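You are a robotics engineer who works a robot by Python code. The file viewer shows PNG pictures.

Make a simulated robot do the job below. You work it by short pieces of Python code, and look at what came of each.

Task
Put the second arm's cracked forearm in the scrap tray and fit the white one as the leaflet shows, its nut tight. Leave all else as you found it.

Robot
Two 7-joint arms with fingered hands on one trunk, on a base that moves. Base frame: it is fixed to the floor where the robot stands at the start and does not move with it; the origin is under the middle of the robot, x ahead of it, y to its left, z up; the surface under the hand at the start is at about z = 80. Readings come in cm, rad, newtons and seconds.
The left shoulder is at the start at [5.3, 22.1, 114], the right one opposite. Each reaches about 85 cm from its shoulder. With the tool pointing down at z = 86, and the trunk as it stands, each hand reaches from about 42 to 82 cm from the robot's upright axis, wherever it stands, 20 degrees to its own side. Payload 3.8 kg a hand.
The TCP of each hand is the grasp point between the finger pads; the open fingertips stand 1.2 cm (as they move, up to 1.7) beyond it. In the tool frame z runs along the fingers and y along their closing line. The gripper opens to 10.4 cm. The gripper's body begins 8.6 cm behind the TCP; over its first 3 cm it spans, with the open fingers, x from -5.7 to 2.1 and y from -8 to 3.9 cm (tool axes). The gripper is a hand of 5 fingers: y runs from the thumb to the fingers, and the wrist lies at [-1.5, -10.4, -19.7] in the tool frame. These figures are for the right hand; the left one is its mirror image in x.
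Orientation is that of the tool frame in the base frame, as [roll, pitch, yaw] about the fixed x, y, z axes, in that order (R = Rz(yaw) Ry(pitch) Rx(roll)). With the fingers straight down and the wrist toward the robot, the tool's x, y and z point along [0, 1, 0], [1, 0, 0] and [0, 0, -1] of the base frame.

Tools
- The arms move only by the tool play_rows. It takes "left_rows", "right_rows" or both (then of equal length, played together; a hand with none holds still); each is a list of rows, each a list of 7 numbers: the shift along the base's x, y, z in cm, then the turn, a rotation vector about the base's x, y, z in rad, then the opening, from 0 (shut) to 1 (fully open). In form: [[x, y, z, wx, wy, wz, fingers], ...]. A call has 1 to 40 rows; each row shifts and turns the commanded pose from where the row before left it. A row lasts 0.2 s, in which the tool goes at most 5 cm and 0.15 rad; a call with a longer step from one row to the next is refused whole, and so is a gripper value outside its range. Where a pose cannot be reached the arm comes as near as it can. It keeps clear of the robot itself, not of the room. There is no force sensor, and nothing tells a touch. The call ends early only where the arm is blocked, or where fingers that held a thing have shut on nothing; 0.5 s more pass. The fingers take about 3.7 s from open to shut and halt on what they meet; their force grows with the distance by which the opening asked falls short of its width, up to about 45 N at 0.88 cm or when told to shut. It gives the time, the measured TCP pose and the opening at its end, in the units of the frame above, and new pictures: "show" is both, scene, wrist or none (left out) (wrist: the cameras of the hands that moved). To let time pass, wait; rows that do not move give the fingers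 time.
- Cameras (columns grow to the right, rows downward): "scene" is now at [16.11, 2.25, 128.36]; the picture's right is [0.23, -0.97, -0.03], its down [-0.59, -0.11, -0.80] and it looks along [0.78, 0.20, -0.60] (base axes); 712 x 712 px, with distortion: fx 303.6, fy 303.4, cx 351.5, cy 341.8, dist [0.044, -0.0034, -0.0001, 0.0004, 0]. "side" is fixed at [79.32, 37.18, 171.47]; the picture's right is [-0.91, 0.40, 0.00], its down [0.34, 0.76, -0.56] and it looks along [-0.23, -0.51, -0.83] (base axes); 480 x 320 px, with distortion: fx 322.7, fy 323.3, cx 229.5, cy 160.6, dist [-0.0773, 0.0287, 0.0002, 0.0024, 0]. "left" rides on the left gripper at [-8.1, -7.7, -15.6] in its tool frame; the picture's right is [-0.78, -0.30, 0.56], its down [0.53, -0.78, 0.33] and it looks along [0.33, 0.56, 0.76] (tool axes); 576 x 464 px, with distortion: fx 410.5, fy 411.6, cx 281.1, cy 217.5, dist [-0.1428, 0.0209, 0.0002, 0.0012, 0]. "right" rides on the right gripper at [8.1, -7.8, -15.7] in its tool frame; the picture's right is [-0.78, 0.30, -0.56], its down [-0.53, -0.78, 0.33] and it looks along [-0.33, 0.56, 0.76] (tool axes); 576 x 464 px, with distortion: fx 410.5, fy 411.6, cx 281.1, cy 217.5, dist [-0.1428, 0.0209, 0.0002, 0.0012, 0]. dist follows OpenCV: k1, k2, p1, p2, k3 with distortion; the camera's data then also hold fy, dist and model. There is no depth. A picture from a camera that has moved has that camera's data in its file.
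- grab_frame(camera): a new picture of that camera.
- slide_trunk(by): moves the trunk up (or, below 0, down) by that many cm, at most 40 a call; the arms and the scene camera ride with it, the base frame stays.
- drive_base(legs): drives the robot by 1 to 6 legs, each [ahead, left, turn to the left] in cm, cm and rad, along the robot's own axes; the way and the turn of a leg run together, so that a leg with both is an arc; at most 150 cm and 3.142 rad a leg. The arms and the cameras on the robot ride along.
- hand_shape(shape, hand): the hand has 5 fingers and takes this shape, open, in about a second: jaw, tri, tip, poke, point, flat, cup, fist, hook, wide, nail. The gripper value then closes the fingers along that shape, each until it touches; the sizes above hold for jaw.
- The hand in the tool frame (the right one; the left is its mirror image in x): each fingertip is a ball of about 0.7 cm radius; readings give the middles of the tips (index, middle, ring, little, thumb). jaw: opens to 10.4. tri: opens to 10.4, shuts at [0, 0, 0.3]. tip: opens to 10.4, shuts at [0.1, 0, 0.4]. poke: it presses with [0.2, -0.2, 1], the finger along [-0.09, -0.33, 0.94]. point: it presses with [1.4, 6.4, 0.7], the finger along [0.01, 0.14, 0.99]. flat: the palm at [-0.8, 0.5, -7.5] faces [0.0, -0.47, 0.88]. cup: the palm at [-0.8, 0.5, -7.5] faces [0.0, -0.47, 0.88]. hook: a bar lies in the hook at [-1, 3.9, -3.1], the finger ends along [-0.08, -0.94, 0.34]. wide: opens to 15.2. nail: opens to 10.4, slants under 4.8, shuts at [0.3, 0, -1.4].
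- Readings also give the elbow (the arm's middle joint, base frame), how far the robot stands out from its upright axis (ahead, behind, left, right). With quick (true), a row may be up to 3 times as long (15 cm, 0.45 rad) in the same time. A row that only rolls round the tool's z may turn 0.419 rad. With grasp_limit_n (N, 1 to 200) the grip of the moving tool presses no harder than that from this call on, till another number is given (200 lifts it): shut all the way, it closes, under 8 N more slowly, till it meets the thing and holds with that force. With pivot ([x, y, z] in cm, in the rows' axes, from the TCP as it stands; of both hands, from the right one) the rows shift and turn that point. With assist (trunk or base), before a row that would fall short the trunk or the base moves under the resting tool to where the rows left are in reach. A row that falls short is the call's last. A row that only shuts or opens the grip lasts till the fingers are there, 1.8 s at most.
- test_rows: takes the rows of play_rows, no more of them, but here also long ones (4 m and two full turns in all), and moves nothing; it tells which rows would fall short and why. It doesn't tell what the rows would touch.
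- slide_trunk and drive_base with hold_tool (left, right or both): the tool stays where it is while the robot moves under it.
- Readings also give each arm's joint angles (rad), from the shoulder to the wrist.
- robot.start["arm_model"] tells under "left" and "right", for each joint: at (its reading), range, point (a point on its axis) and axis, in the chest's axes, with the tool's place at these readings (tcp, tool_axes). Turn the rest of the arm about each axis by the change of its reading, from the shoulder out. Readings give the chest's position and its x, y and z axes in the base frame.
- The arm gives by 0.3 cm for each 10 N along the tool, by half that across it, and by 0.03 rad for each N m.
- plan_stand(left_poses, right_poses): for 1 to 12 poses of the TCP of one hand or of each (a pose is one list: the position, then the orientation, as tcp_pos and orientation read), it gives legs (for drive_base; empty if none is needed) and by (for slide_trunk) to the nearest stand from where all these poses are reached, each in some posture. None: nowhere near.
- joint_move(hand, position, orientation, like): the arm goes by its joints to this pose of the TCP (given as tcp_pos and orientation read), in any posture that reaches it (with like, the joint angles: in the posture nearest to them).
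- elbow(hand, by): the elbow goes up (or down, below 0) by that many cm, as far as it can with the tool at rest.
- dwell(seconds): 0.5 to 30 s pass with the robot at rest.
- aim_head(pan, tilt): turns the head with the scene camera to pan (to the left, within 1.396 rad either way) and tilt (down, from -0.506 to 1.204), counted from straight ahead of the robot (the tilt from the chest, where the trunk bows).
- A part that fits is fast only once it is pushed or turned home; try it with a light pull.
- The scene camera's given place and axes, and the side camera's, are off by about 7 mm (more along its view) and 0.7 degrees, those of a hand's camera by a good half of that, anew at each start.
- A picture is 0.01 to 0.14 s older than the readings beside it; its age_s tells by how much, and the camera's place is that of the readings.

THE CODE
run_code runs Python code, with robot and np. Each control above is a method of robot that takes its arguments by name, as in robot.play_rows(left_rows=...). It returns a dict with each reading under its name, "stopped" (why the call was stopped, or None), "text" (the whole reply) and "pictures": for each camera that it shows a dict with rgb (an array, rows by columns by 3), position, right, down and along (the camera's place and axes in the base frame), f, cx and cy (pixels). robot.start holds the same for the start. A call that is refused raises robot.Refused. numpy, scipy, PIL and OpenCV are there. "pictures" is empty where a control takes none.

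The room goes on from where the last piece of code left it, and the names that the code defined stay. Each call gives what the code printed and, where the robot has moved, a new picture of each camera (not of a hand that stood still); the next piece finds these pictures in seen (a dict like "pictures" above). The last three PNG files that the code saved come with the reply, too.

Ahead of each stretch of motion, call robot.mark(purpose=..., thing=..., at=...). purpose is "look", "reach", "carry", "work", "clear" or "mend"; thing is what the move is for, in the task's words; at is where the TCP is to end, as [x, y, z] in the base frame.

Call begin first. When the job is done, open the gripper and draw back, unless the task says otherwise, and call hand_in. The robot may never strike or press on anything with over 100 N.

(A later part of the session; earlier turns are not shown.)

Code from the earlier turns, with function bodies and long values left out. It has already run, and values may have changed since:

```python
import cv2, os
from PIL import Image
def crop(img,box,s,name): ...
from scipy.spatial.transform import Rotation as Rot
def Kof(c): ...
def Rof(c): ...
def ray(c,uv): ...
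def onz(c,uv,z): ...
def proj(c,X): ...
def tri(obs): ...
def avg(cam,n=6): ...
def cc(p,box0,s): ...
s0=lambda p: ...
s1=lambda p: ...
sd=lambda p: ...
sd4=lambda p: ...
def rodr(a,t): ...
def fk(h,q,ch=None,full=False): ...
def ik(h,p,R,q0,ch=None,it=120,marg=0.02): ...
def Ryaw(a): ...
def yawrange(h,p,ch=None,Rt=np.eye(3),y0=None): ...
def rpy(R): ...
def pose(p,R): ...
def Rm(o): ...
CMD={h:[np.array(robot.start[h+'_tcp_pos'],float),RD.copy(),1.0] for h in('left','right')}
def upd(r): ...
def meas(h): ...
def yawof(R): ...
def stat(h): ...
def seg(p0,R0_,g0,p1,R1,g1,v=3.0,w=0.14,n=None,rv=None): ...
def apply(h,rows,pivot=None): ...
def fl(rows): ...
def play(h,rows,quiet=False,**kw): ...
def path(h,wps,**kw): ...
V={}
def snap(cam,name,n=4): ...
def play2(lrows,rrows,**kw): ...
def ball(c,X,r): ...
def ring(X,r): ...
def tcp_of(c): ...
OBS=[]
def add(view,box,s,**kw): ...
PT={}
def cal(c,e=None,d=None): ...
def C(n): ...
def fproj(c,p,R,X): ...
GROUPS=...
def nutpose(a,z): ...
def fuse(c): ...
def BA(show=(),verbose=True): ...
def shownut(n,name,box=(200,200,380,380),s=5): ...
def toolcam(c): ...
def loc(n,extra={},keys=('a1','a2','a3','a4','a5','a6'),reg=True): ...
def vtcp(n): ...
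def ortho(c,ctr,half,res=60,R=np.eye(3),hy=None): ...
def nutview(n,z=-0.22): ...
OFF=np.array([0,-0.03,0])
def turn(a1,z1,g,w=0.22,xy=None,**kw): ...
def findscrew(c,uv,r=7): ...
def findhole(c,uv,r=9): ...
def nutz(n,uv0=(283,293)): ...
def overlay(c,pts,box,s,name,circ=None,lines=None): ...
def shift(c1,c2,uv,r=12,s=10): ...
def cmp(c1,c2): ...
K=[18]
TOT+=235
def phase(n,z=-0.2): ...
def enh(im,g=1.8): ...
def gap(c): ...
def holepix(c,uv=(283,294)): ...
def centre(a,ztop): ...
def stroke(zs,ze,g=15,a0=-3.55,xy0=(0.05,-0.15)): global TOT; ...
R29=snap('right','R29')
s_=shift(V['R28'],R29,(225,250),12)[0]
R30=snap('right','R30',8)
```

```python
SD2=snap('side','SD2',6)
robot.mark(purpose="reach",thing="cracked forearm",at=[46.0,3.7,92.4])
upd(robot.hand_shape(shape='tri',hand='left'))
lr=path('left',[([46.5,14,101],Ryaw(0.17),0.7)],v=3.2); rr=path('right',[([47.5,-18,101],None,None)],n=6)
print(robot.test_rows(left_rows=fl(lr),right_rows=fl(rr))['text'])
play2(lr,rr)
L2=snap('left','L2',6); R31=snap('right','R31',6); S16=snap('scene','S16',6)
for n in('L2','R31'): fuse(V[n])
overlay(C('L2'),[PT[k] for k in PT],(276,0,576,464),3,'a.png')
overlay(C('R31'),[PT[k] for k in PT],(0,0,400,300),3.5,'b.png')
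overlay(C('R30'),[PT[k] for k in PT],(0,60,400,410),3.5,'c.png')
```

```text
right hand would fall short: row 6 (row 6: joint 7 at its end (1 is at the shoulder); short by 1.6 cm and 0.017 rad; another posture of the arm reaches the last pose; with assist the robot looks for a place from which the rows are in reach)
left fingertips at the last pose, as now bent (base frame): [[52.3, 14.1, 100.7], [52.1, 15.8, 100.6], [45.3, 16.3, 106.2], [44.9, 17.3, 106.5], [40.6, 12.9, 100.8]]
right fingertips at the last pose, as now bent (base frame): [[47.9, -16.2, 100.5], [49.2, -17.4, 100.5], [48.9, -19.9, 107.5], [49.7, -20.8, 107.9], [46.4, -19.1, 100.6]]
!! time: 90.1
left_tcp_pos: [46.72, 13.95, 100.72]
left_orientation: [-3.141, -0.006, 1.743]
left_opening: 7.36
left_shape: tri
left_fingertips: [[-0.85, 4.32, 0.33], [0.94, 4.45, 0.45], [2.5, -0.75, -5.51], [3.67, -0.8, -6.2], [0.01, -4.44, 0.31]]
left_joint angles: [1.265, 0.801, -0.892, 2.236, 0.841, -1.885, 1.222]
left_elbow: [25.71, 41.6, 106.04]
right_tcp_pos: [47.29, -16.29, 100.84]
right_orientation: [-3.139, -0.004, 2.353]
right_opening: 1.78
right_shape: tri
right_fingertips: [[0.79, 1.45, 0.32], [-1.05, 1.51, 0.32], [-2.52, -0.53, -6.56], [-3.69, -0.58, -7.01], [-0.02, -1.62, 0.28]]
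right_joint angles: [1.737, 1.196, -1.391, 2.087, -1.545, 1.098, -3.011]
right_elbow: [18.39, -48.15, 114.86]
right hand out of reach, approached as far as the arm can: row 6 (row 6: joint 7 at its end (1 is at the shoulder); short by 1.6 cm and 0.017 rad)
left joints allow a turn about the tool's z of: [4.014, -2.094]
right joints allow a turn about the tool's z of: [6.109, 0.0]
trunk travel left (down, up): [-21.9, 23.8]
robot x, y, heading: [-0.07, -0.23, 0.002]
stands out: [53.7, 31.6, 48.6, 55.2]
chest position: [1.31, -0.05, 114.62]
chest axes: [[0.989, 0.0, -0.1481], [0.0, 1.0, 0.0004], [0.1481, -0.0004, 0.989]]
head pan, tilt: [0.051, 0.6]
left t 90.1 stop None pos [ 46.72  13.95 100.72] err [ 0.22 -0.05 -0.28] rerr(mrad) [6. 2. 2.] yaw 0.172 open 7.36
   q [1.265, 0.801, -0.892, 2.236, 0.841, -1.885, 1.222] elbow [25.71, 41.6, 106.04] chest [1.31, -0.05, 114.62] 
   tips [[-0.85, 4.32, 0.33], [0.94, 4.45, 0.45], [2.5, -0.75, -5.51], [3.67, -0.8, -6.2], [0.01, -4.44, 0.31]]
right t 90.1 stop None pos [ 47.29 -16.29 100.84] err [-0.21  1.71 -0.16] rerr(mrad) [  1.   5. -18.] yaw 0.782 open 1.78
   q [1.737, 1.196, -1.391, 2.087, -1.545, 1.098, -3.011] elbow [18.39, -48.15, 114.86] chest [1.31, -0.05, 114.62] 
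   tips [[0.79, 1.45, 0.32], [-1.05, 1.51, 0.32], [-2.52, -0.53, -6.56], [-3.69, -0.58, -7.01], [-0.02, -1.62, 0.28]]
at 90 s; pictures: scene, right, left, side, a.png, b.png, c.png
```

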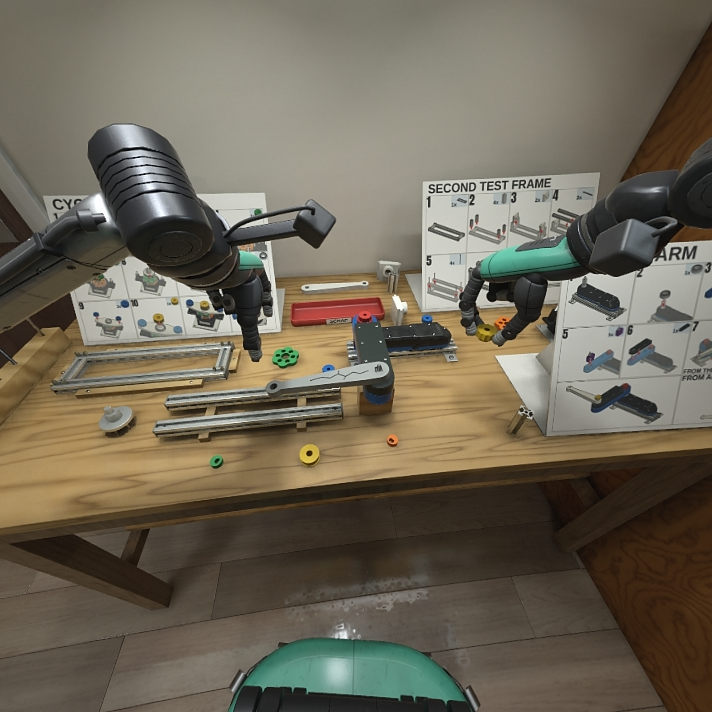

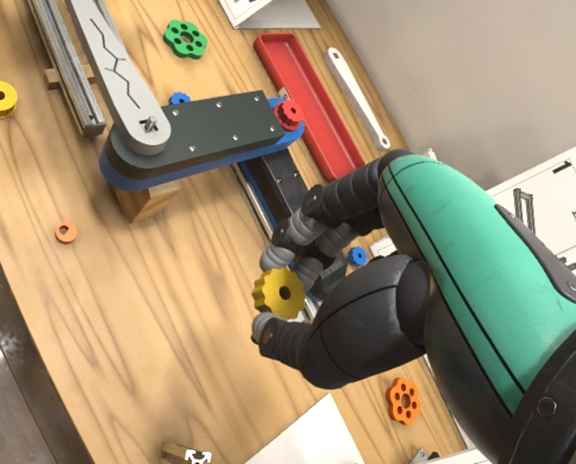

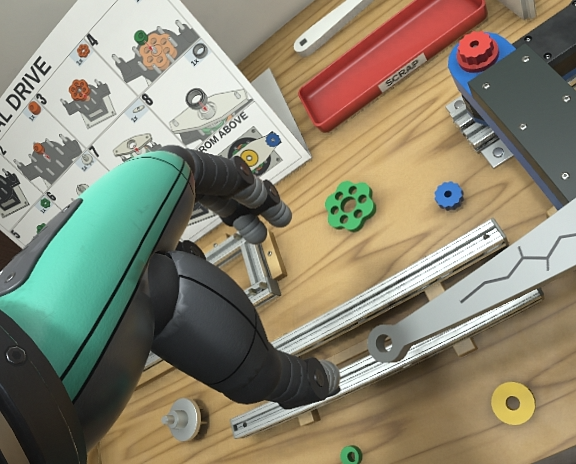

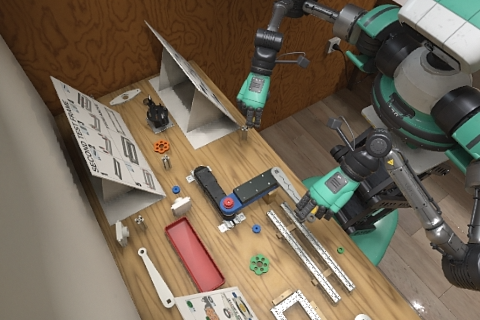

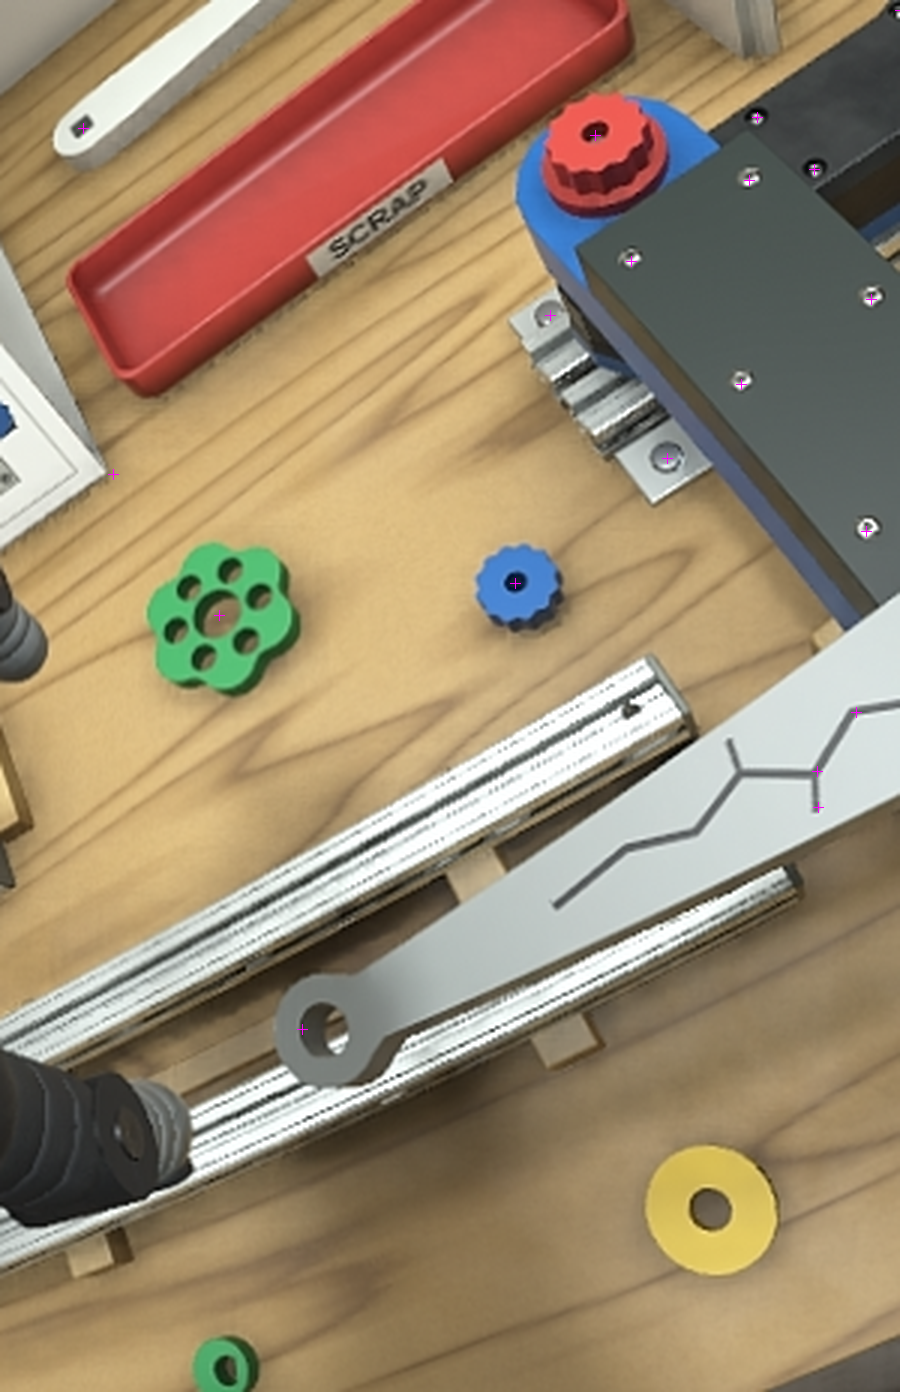

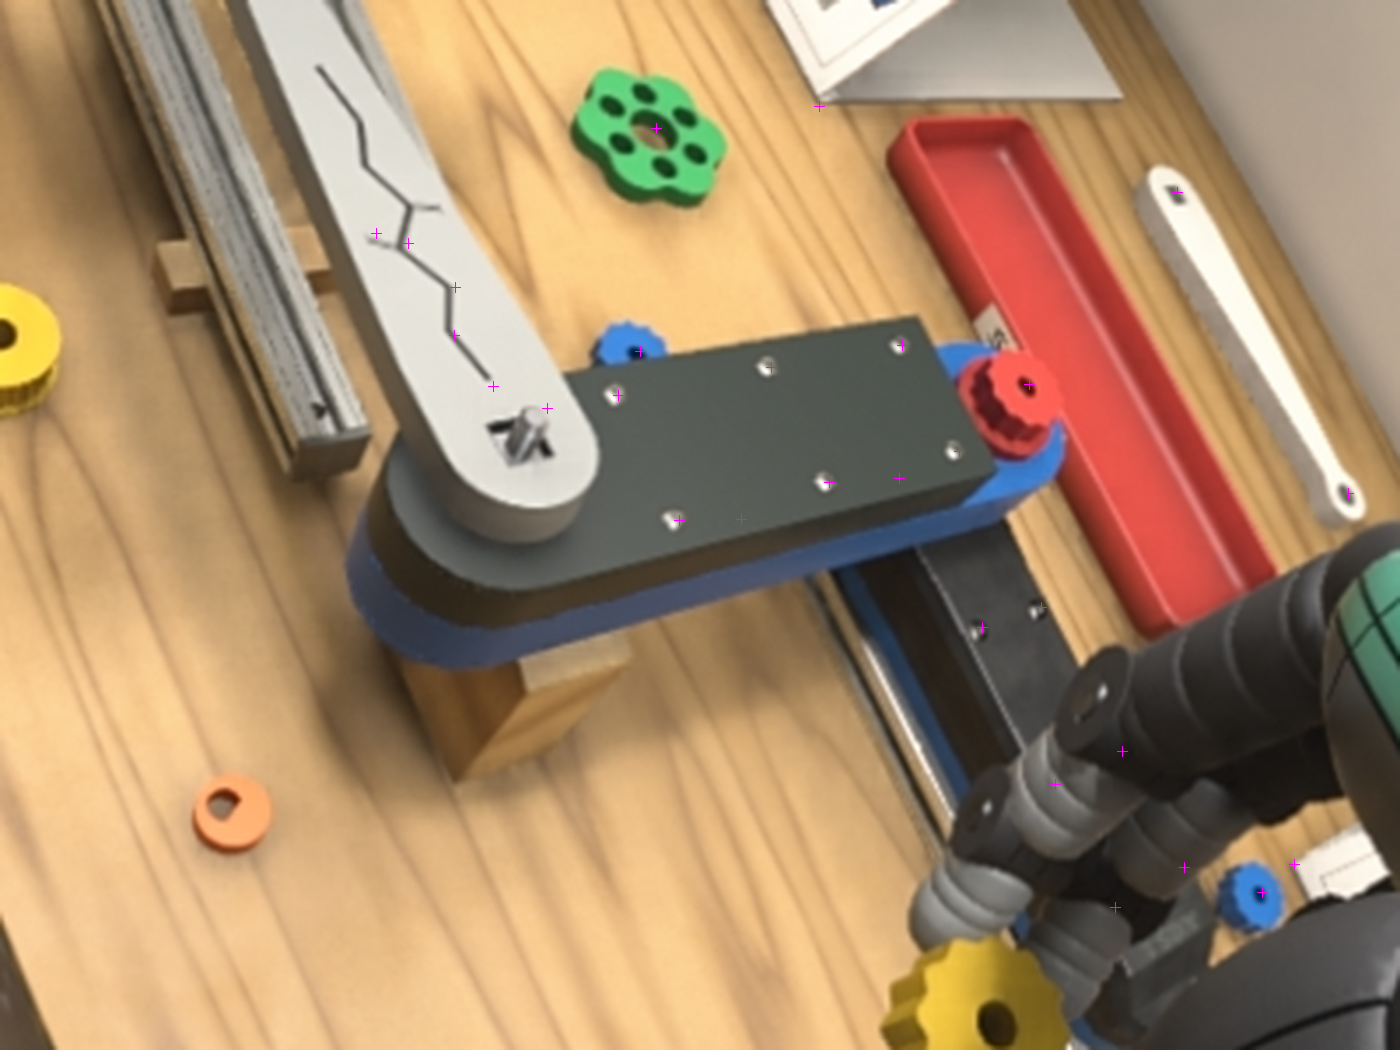

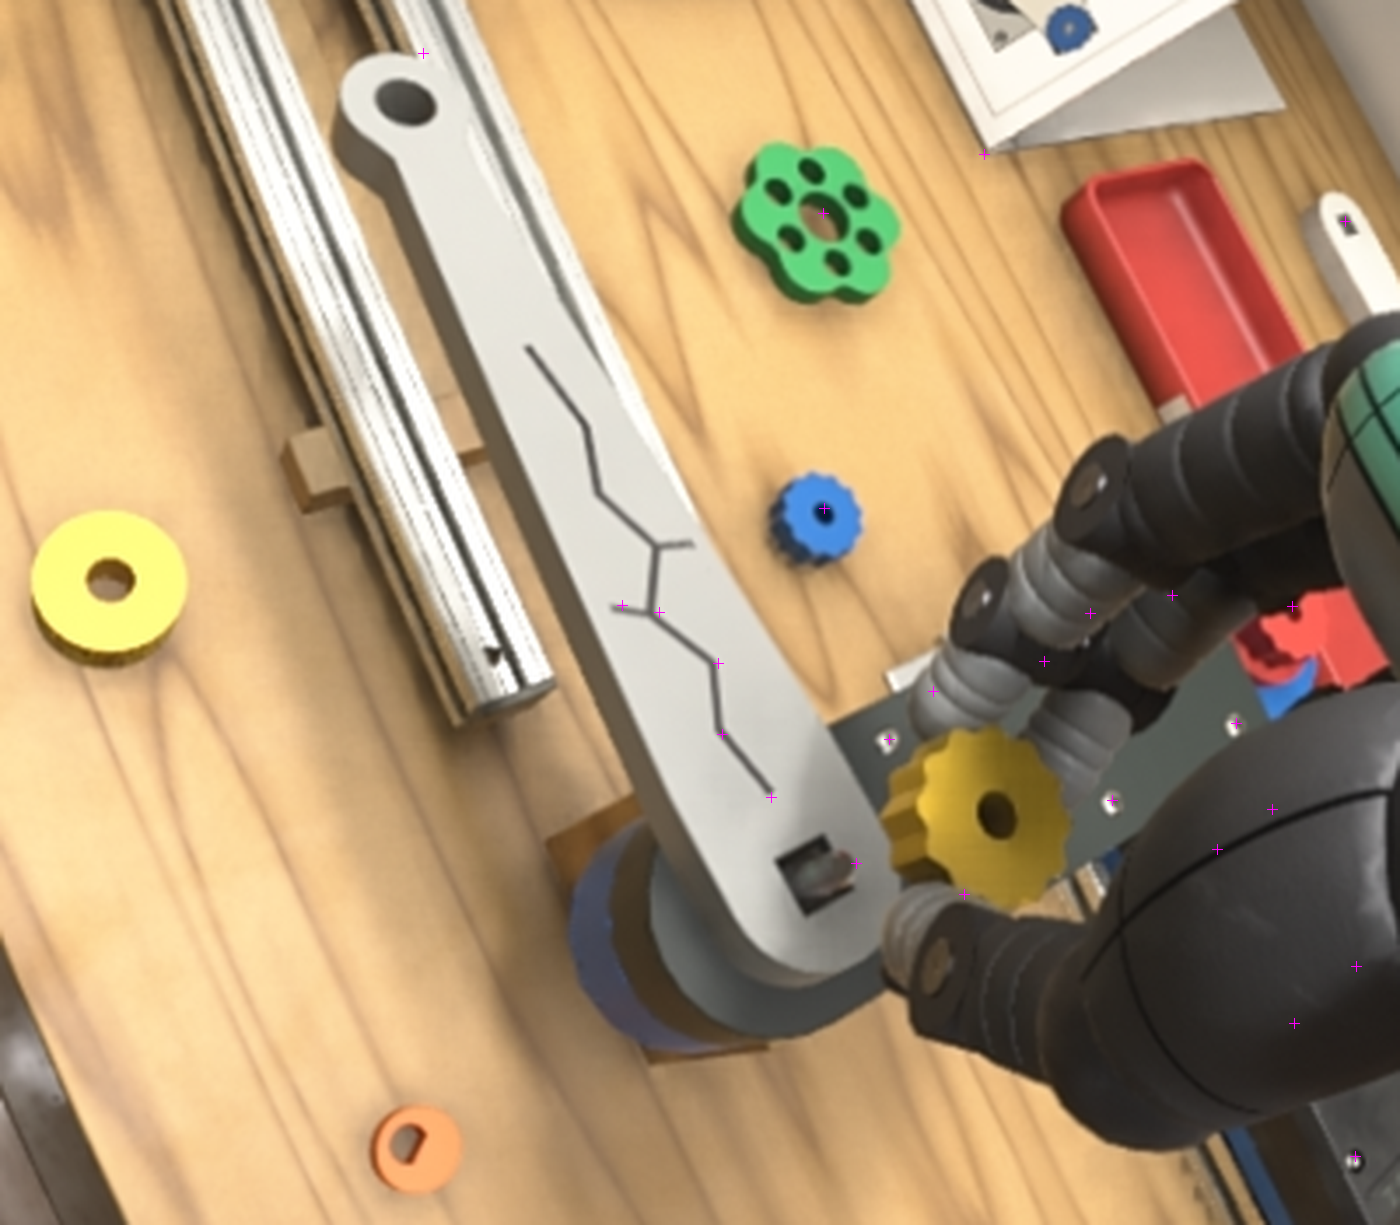

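```python
CMD['right']=[tcp_of(R31)[0],Ryaw(yawof(tcp_of(R31)[1])),0.0]
add('L2',(276,0),3,wsq=(81,127),green=(218,613),blue2=(515,582),tab2=(550,315),tab3=(667,457),red=(595,131),b1=(756,117),b2=(815,167),lf3=(107,472),c1=(630,257),c2=(749,177),c3=(741,380),c4=(871,295),c5=(867,527),
    mtip=(324,1028),m3=(853,711),m4=(816,774),m6=(740,773),m7=(696,832),m8=(625,850),m9=(555,907),yel=(711,1208),lf4=(0,0))
OBS[:]=[o for o in OBS if not(o[0]=='L2' and o[1]=='lf4')]
add('R31',(0,0),3.5,wsq=(1175,194),wtip=(1345,496),green=(654,130),blue2=(636,352),blue=(1260,894),red=(1027,387),b1=(1036,610),b2=(977,630),lf3=(821,99),lf4=(1122,99),c1=(899,345),c2=(953,451),c3=(765,366),c4=(824,482),c5=(613,394),c6=(673,519),
    m1=(489,378),m2=(448,329),m3=(450,288),m4=(399,247),m6=(410,206),m7=(365,163),m8=(359,122),m9=(318,66),stud=(533,418),q1=(486,425),q3=(554,456),q4=(510,466))
add('R31',None,1,orange=(405,401),lf=(329,393))
add('R30',(0,60),3.5,wsq=(1347,224),green=(823,217),blue2=(824,513),lf3=(989,151),lf4=(1286,106),c2=(1233,724),c4=(1112,803),c5=(887,741),b6=(1355,1161),yel=(110,580),
    mtip=(406,102),m1=(771,793),m2=(720,733),m3=(714,662),m4=(651,614),m6=(657,547),m7=(598,494),m8=(587,427),m9=(527,347))
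add('R30',(180,250),6,q1=(248,333),q2=(333,289),q3=(387,384),q4=(302,433),stud=(362,346))
add('S15',(250,320),8,green=(285,287),blue2=(631,391),c5=(931,326),c6=(1083,314),mtip=(190,529),m1=(952,404),m4=(765,454),m6=(709,431),m9=(484,487),lf3=(251,97))
GROUPS+= [['c1','c2','c3','c4','c5','c6'],['lf','lf3','lf4','lf2']]
BA(['lf','lf3','lf4','wsq','wtip','mtip','stud','nut','k1','ctip']+['m%d'%i for i in range(10)]+['q%d'%i for i in range(5)]+['c%d'%i for i in range(7)]+['a%d'%i for i in range(7)])
```

```text
L0 rms 0.33 [('w1', array([-0.4, -0.9]))] [ 0.   -0.05  0.01] [0.93 0.36 0.22]
   fix [-0.79 -1.12]
   fix [-1.   -0.27]
   fix [-2.13  0.73]
L1 rms 0.54 [('lf3', array([-0. , -1.1]))] [-0.02 -0.02  0.01] [-1.07 -0.52 -0.83]
L2 rms 0.17 [] [-0.02  0.02 -0.06] [-0.53  0.31 -0.07]
R0 rms 0.22 [] [-0.   -0.   -0.01] [-0.17  0.18  1.65]
   fix [-0.98 -0.27]
   fix [-0.53 -0.06]
   fix [0.91 0.14]
R1 rms 0.21 [] [ 0.01 -0.   -0.02] [-0.26  1.03 -0.98]
R2 rms 0.20 [] [-0.    0.08  0.  ] [-0.03 -0.17  0.75]
   fix [-1.37  0.74]
   fix [-0.97 -0.04]
   fix [1.12 0.54]
R3 rms 0.11 [] [ 0.   -0.03  0.03] [-0.63  0.14 -1.63]
R30 rms 0.20 [] [0.02 0.03 0.02] [0.68 0.62 0.06]
R31 rms 0.21 [] [ 0.04 -0.02 -0.  ] [ 0.22 -1.15  0.2 ]
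S0 rms 0.20 [] [0.01 0.03 0.01] [ 0.07  0.03 -0.34]
S1 rms 0.17 [] [-0.02 -0.03 -0.02] [-0.24 -0.09 -0.09]
S15 rms 0.19 [] [ 0.   -0.01  0.  ] [-0.06  0.03  0.69]
S2 rms 0.23 [] [-0.02  0.02  0.01] [-0.02 -0.   -0.47]
SD rms 0.30 [] [-0. -0.  0.] [-0.02 -0.1  -0.01]
scene [0.4  0.15 0.13] [5.37 9.9  0.58] sd [0.09 0.11 0.09] [1.9  1.76 1.67]
side [ 0.11 -0.27 -0.26] [-0.73 -2.12  1.89] sd [0.3  0.3  0.27] [3.35 3.34 2.69]
left [-0.13  0.01 -1.15] [ 6.68 -0.34  6.23] sd [0.07 0.06 0.08] [1.96 1.97 1.94]
right [-0.09 -0.09 -0.77] [ 4.    2.61 -1.83] sd [0.05 0.05 0.07] [1.53 1.39 1.48]
nut [47.15 -2.7  94.34] [0.04 0.04 0.09]
a1 [58.87  0.53 91.49] [0.05 0.04 0.1 ]
a2 [59.38 -2.64 91.51] [0.05 0.04 0.1 ]
a3 [54.63 -0.12 91.5 ] [0.04 0.04 0.09]
a4 [55.12 -3.28 91.49] [0.04 0.04 0.09]
a5 [50.4  -0.76 91.48] [0.04 0.04 0.09]
a6 [50.87 -3.94 91.48] [0.04 0.04 0.09]
k1 [46.93 -1.25 92.77] [0.04 0.04 0.1 ]
lf [ 63.7  -28.67  80.34] [0.08 0.09 0.14]
wtip [90.53 -0.23 81.33] [0.14 0.09 0.15]
ctip [44.65 13.14 92.66] [0.05 0.05 0.1 ]
wsq [87.79 15.66 81.32] [0.14 0.09 0.15]
lf3 [69.74 19.27 80.33] [0.1  0.08 0.14]
c1 [58.88  0.55 91.54] [0.06 0.04 0.1 ]
c2 [59.33 -2.59 91.55] [0.06 0.04 0.1 ]
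c3 [54.61 -0.07 91.55] [0.05 0.04 0.1 ]
c4 [55.1  -3.25 91.54] [0.05 0.04 0.1 ]
c5 [50.38 -0.72 91.54] [0.04 0.04 0.1 ]
mtip [44.76 13.18 91.19] [0.06 0.07 0.13]
m3 [46.8   1.27 92.64] [0.04 0.04 0.1 ]
m4 [45.99  2.32 92.55] [0.04 0.04 0.1 ]
m6 [46.55  3.5  92.39] [0.04 0.04 0.11]
m7 [45.84  4.65 92.29] [0.04 0.04 0.11]
m8 [46.06  5.98 92.05] [0.05 0.05 0.11]
m9 [45.5   7.66 91.87] [0.05 0.05 0.11]
lf4 [88.56 22.15 80.33] [0.17 0.13 0.14]
c6 [50.84 -3.88 91.54] [0.05 0.05 0.1 ]
m1 [46.93 -1.12 92.96] [0.05 0.04 0.11]
m2 [46.38  0.07 92.92] [0.05 0.04 0.11]
stud [47.16 -2.62 93.93] [0.05 0.04 0.11]
q1 [46.62 -2.16 92.93] [0.05 0.04 0.11]
q3 [47.75 -3.05 93.15] [0.05 0.04 0.11]
q4 [46.75 -3.21 93.12] [0.05 0.04 0.11]
at 90 s; pictures: none, as the robot has not moved
```

```python
HO=np.array([47.17,-2.61,93.08]); dvec=(PT['mtip']-HO); print(np.linalg.norm(dvec)); dvec/=np.linalg.norm(dvec)
fy=np.arctan2(-dvec[0],dvec[1]); dr=np.arcsin(-dvec[2]); print(fy,dr)
RG=Ryaw(fy)@rodr([0,1,0],-dr); PG=HO+6.3*dvec+RG[:,2]*0.09; print(PG,RG[:,0])
rows=path('left',[(PG-RG[:,2]*3.0,RG,0.48)],v=2.5)
t=robot.test_rows(left_rows=fl(rows+[[*(RG[:,2]*3),0,0,0,0.48]])); print(t['text'])
if 'every row' in t['text']:
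    play('left',rows)
    L3=snap('left','L3',6); fuse(L3); print(tcp_of(L3)[0],CMD['left'][0])
    c=C('L3'); p,R=tcp_of(L3); tp=p+L3['left_tips'][[0,1,4]]@R.T
    overlay(c,[PT[k] for k in PT if k[0] not in 'ak'],(176,60,576,400),3.5,'a.png',lines=[ball(c,x,0.65) for x in tp])
```

```text
16.08649132824915
0.1511316080132878 0.11778099562472535
[46.23  3.56 92.25] [-0.15  0.98 -0.12]
every row is in reach
left fingertips at the last pose, as now bent (base frame): [[50.5, 3.2, 92.0], [50.4, 5.0, 91.8], [45.0, 6.5, 97.5], [44.7, 7.7, 98.0], [41.8, 2.8, 92.0]]
left t 91.7 stop None pos [45.89  3.81 95.03] err [-0.29 -0.1  -0.2 ] rerr(mrad) [4. 1. 6.] yaw 0.157 open 4.87
   q [1.243, 0.592, -1.1, 2.183, 0.672, -1.798, 1.443] elbow [28.6, 36.27, 103.29] chest [1.39, 0.07, 114.47] 
   tips [[-0.79, 3.16, 0.39], [0.89, 3.18, 0.48], [2.5, -0.75, -5.51], [3.67, -0.8, -6.2], [0.05, -3.2, 0.27]]
[45.96  3.86 95.12] [46.18  3.91 95.23]
at 92 s; pictures: scene, left, side, a.png
```

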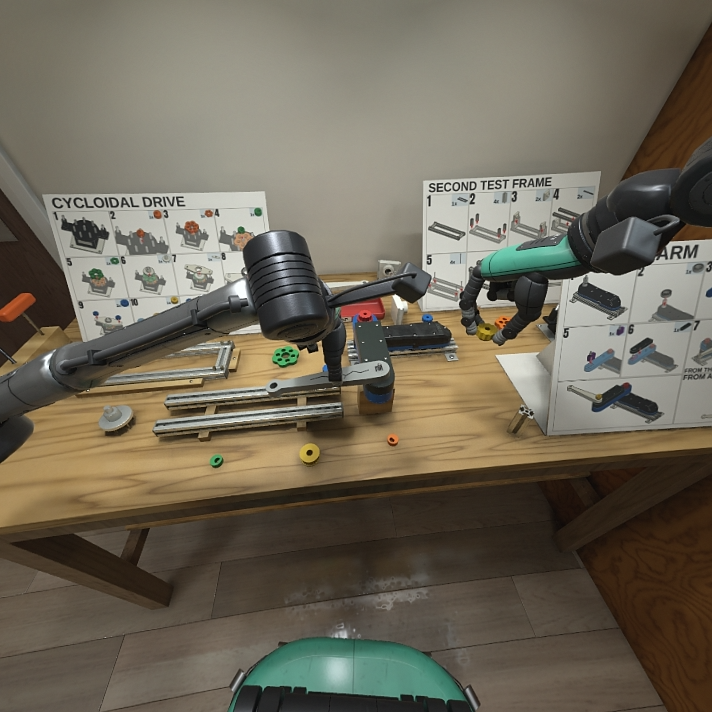

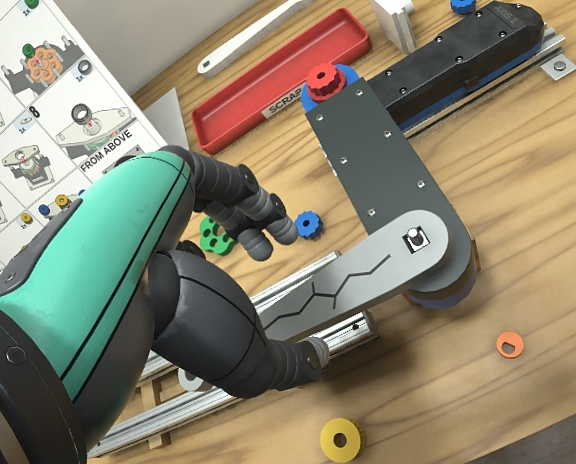

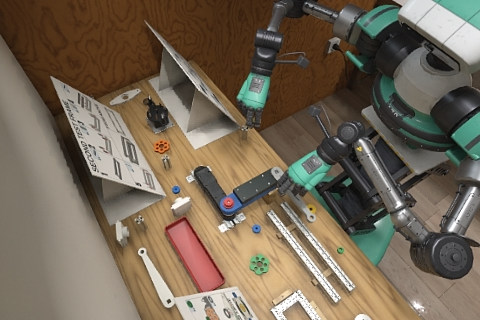

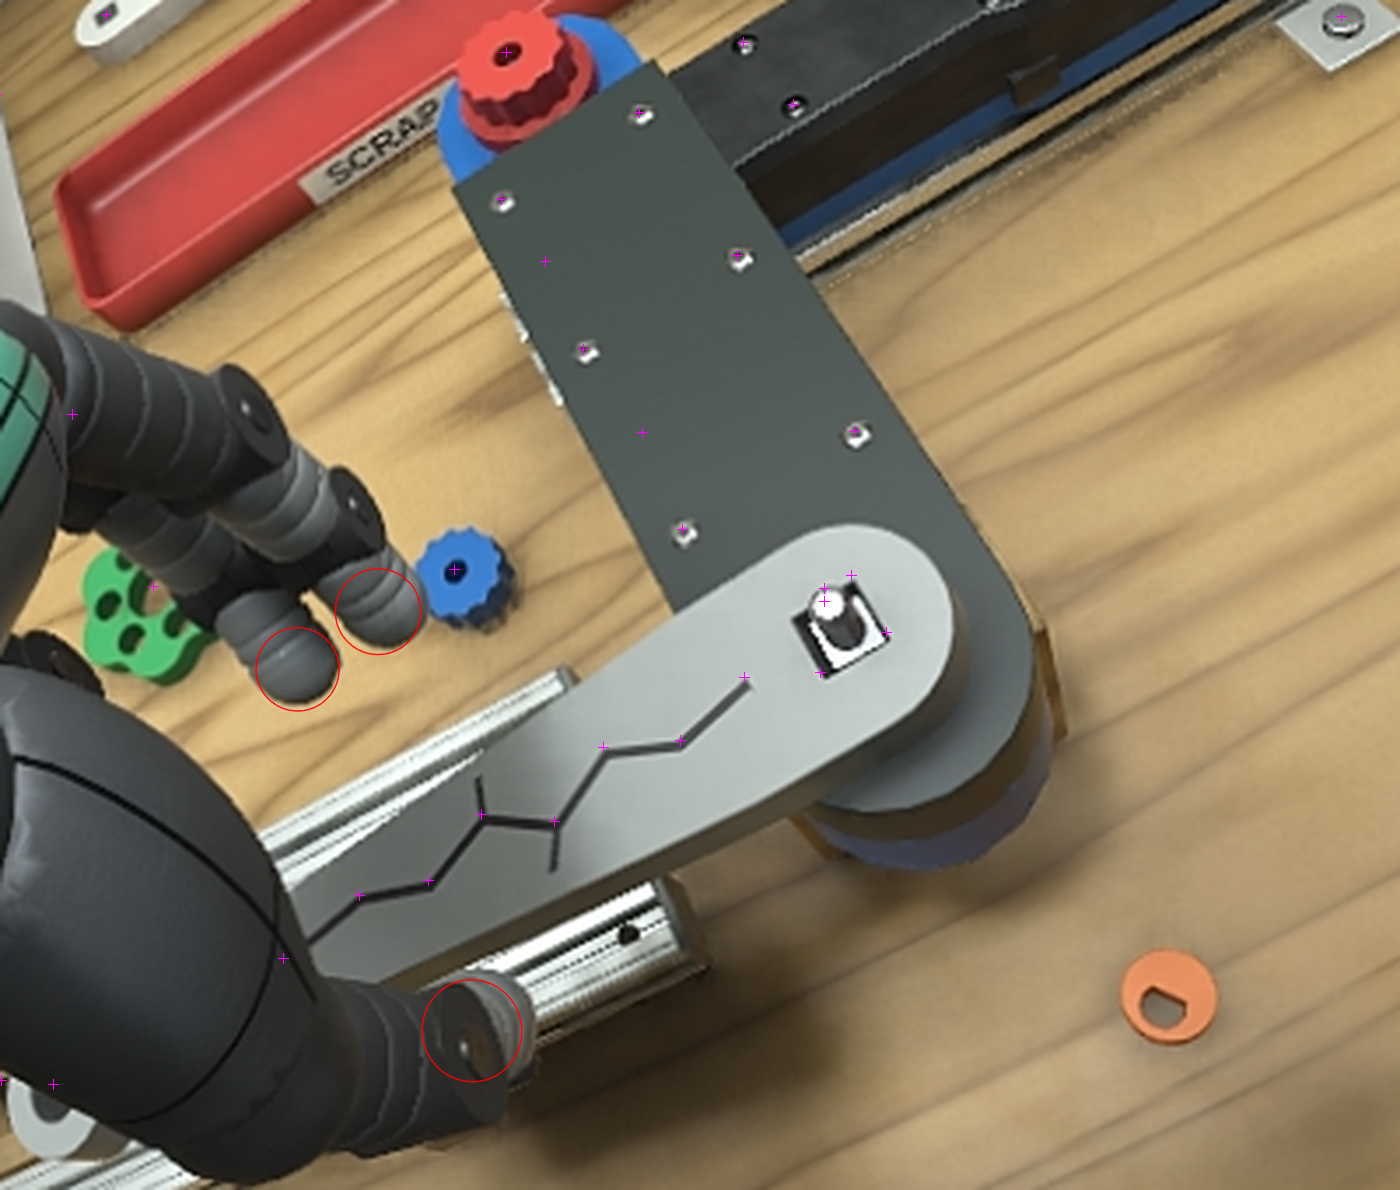

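```python
add('L3',(176,60),3.5,wsq=(106,14),red=(507,53),c1=(503,202),c2=(641,114),c3=(586,351),c4=(739,258),c5=(684,532),c6=(857,435),b1=(744,44),b2=(795,106),tab=(1343,20),blue2=(455,571),
    m1=(748,682),m2=(682,746),m3=(606,753),m4=(557,826),m6=(483,819),m7=(430,886),m8=(361,900),stud=(828,603),q1=(792,620),q3=(890,639),q4=(826,679),q2=(855,580))
add('L3',None,1,yel=(340,439.5))
BA(['stud','q1','q2','q3','q4','mtip','m1','m4','m9','c5','lf3','wsq'],verbose=False)
p,R=vtcp('L3'); e=p-CMD['left'][0]; print('vis tcp',p,e)
rows=path('left',[(PG-e*[0.8,0.8,0.6],None,0.38)],v=1.0)+[[0]*6+[0.0]]
play('left',rows,grasp_limit_n=12)
L4=snap('left','L4',6); fuse(L4); R32=snap('right','R32',4); print(tcp_of(L4)[0],PG)
overlay(C('L4'),[PT[k] for k in PT if k[0] not in 'ak'],(226,120,526,380),4,'a.png')
Image.fromarray(np.hstack([overlay(C(n),[],(40,0,240,200),4,None) for n in('R31','R32')])).save('b.png')
```

```text
scene [0.39 0.14 0.13] [ 4.98 10.24  0.8 ] sd [0.09 0.11 0.09] [1.87 1.72 1.66]
side [ 0.1  -0.26 -0.24] [-0.72 -2.07  2.14] sd [0.3  0.3  0.26] [3.34 3.34 2.66]
left [-0.16 -0.01 -1.12] [6.38 0.62 6.18] sd [0.06 0.06 0.08] [1.76 1.63 1.69]
right [-0.09 -0.09 -0.77] [ 3.45  2.71 -1.69] sd [0.05 0.04 0.07] [1.47 1.38 1.45]
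wsq [87.79 15.65 81.3 ] [0.14 0.09 0.14]
lf3 [69.75 19.26 80.3 ] [0.09 0.08 0.13]
c5 [50.38 -0.73 91.52] [0.04 0.04 0.1 ]
mtip [44.76 13.19 91.17] [0.06 0.07 0.13]
m4 [45.99  2.32 92.53] [0.04 0.04 0.1 ]
m9 [45.5   7.66 91.85] [0.05 0.05 0.11]
m1 [46.93 -1.12 92.94] [0.05 0.04 0.11]
stud [47.18 -2.63 93.91] [0.05 0.04 0.1 ]
q1 [46.92 -1.95 92.53] [0.21 0.17 0.31]
q3 [47.36 -3.3  93.59] [0.22 0.15 0.29]
q4 [46.93 -2.98 92.73] [0.14 0.14 0.28]
q2 [50.13 -2.81 88.01] [0.18 0.07 0.36]
vis tcp [46.03  3.87 95.12] [-0.15 -0.04 -0.11]
left t 94.6 stop None pos [46.51  3.58 92.24] err [ 0.16 -0.02 -0.08] rerr(mrad) [4. 1. 6.] yaw 0.157 open 2.14
   q [1.21, 0.602, -1.161, 2.162, 0.614, -1.731, 1.463] elbow [28.16, 36.45, 102.5] chest [1.39, -0.06, 114.66] 
   tips [[-0.92, 1.61, 0.41], [0.82, 1.46, 0.4], [2.57, -0.67, -6.11], [3.61, -0.79, -6.65], [0.02, -2.04, 0.33]]
[46.48  3.61 92.28] [46.23  3.56 92.25]
at 95 s; pictures: scene, left, side, a.png, b.png
```

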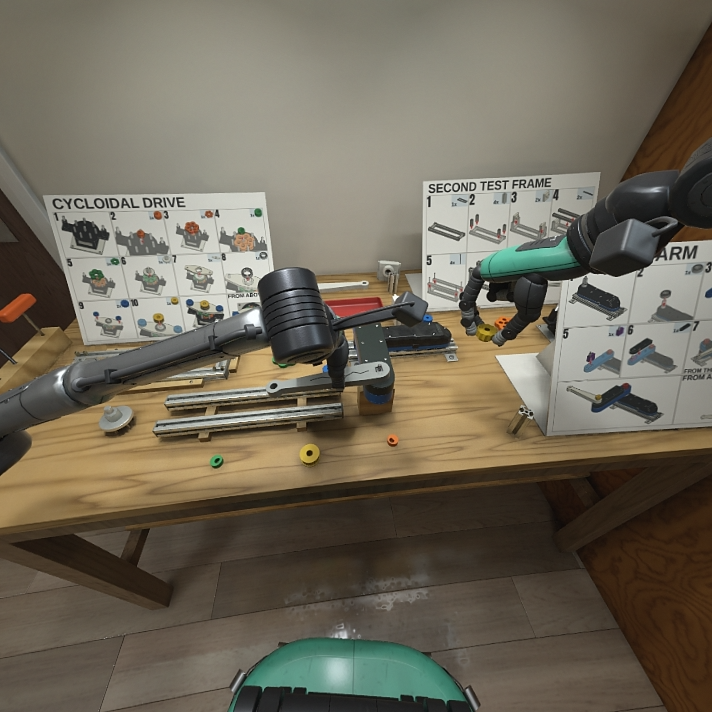

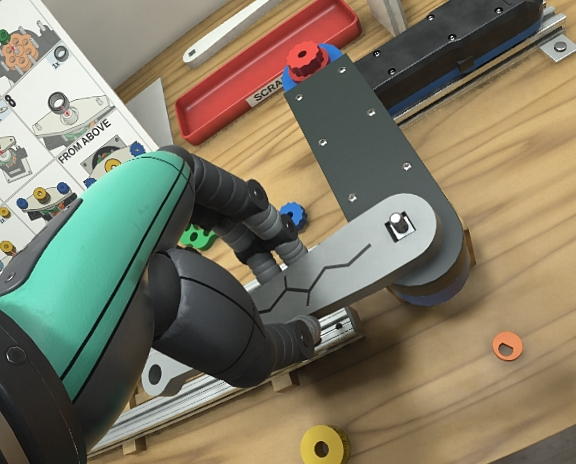

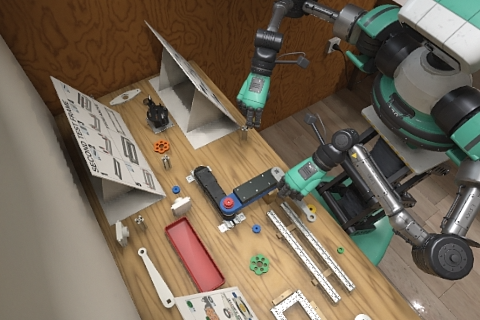

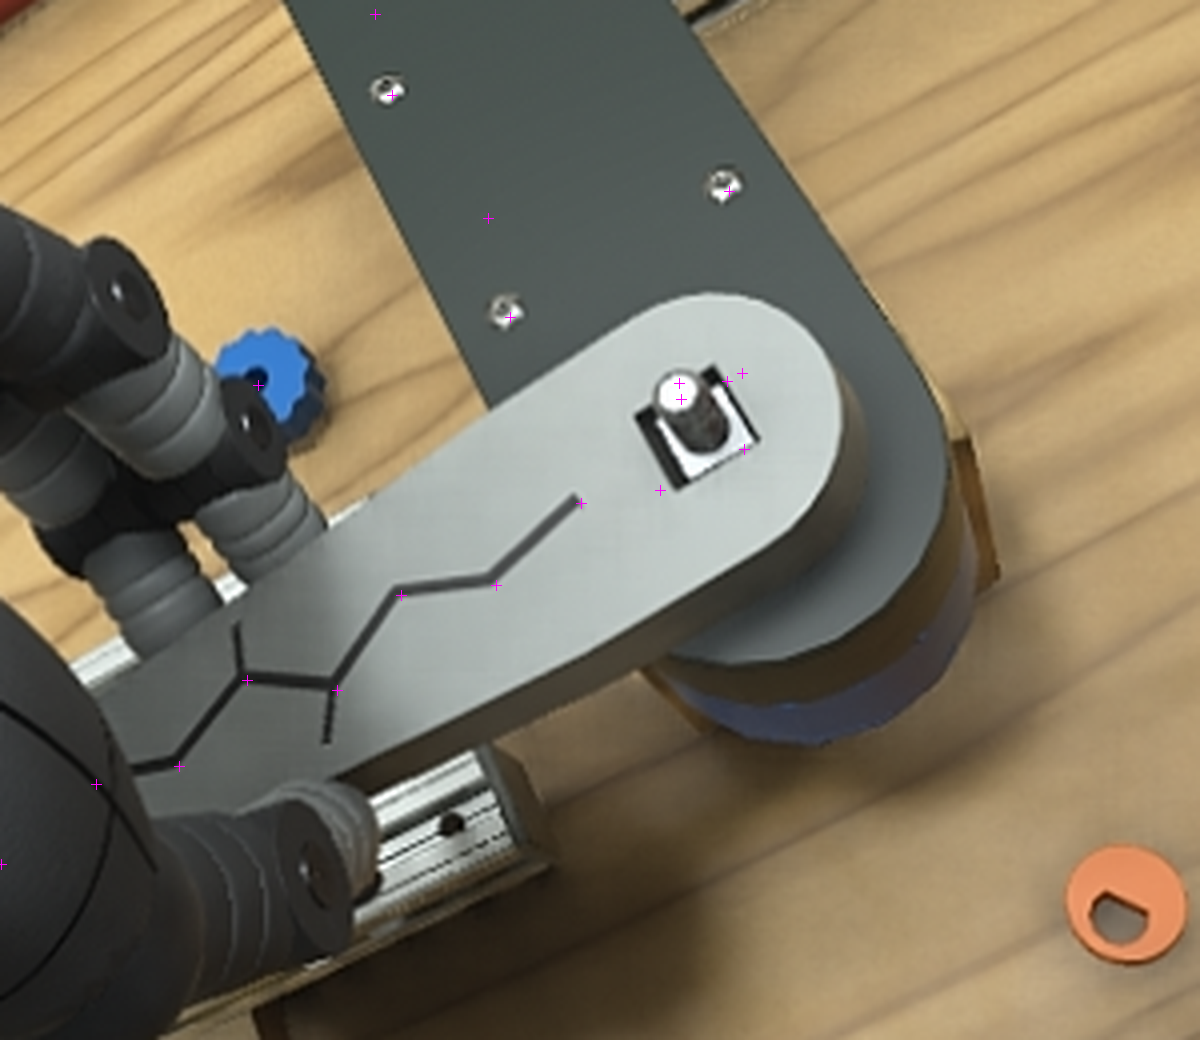

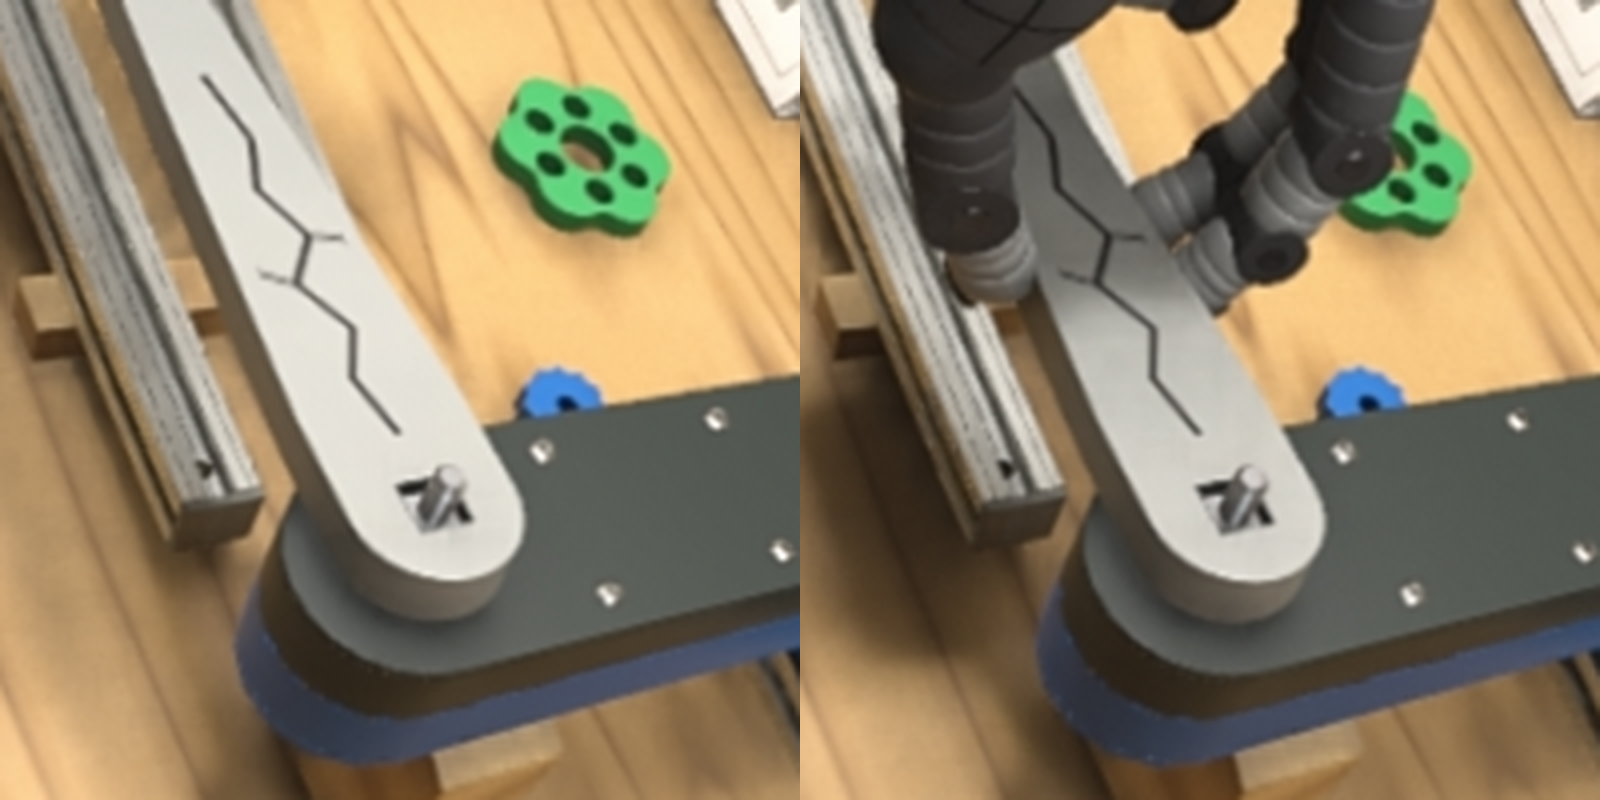

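```python
add('L3',(176,60),3.5,q2=(792,620),q4=(890,639),q1=(826,679),q3=(855,580))
for k in('q1','q2','q3','q4'): PT.pop(k)
BA(['stud','q1','q2','q3','q4'],verbose=False)
robot.mark(purpose="work",thing="cracked forearm (lift off its shaft)",at=[46.3,3.6,96.0])
piv=np.array([47.17,-2.63,92.5])-tcp_of(L4)[0]
rv=Rot.from_matrix(Ryaw(fy)@CMD['left'][1].T).as_rotvec(); print(rv)
play('left',[[0,0,0.03,*(rv/4),0]]*4+[[0,0,0.2,0,0,0,0]]*3,pivot=[float(x) for x in piv])
L5=snap('left','L5',4); fuse(L5); R33=snap('right','R33',4); print(tcp_of(L5)[0])
print('cover',shift(R32,R33,(192,148),6),'stud',shift(R32,R33,(152,119),4))
overlay(C('L5'),[PT[k] for k in PT if k[0] not in 'ak'],(276,120,526,330),4,'a.png')
Image.fromarray(np.hstack([overlay(C(n),[],(40,0,240,200),4,None) for n in('R32','R33')])).save('b.png')
```

```text
scene [0.39 0.15 0.13] [ 5.08 10.3   0.8 ] sd [0.09 0.11 0.09] [1.87 1.72 1.66]
side [ 0.11 -0.26 -0.25] [-0.66 -2.12  2.2 ] sd [0.3  0.3  0.26] [3.33 3.34 2.66]
left [-0.17 -0.   -1.11] [6.69 0.9  6.09] sd [0.06 0.06 0.08] [1.76 1.63 1.68]
right [-0.09 -0.09 -0.77] [ 3.56  2.73 -1.71] sd [0.05 0.04 0.07] [1.47 1.38 1.45]
stud [47.18 -2.63 93.91] [0.05 0.04 0.1 ]
q1 [46.58 -2.17 92.94] [0.05 0.04 0.11]
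q3 [47.74 -3.06 93.14] [0.05 0.04 0.11]
q4 [46.73 -3.21 93.11] [0.05 0.04 0.11]
q2 [47.49 -2.03 93.19] [0.11 0.04 0.23]
[ 0.12  0.02 -0.  ]
left t 96.3 stop None pos [46.34  3.46 93.78] err [-0.01 -0.12  0.  ] rerr(mrad) [ 1. -4.  2.] yaw 0.153 open 2.03
   q [1.281, 0.524, -1.18, 2.119, 0.639, -1.861, 1.417] elbow [30.05, 34.61, 103.36] chest [1.39, -0.07, 114.66] 
   tips [[-0.92, 1.61, 0.41], [0.79, 1.48, 0.4], [2.48, -0.38, -6.5], [3.72, -0.57, -7.12], [-0.07, -2.11, 0.31]]
[46.34  3.54 93.82]
cover (array([-0.4, -0.6]), 0.98) stud (array([ 4.8, -4.8]), 0.74)
at 96 s; pictures: scene, left, side, a.png, b.png
```

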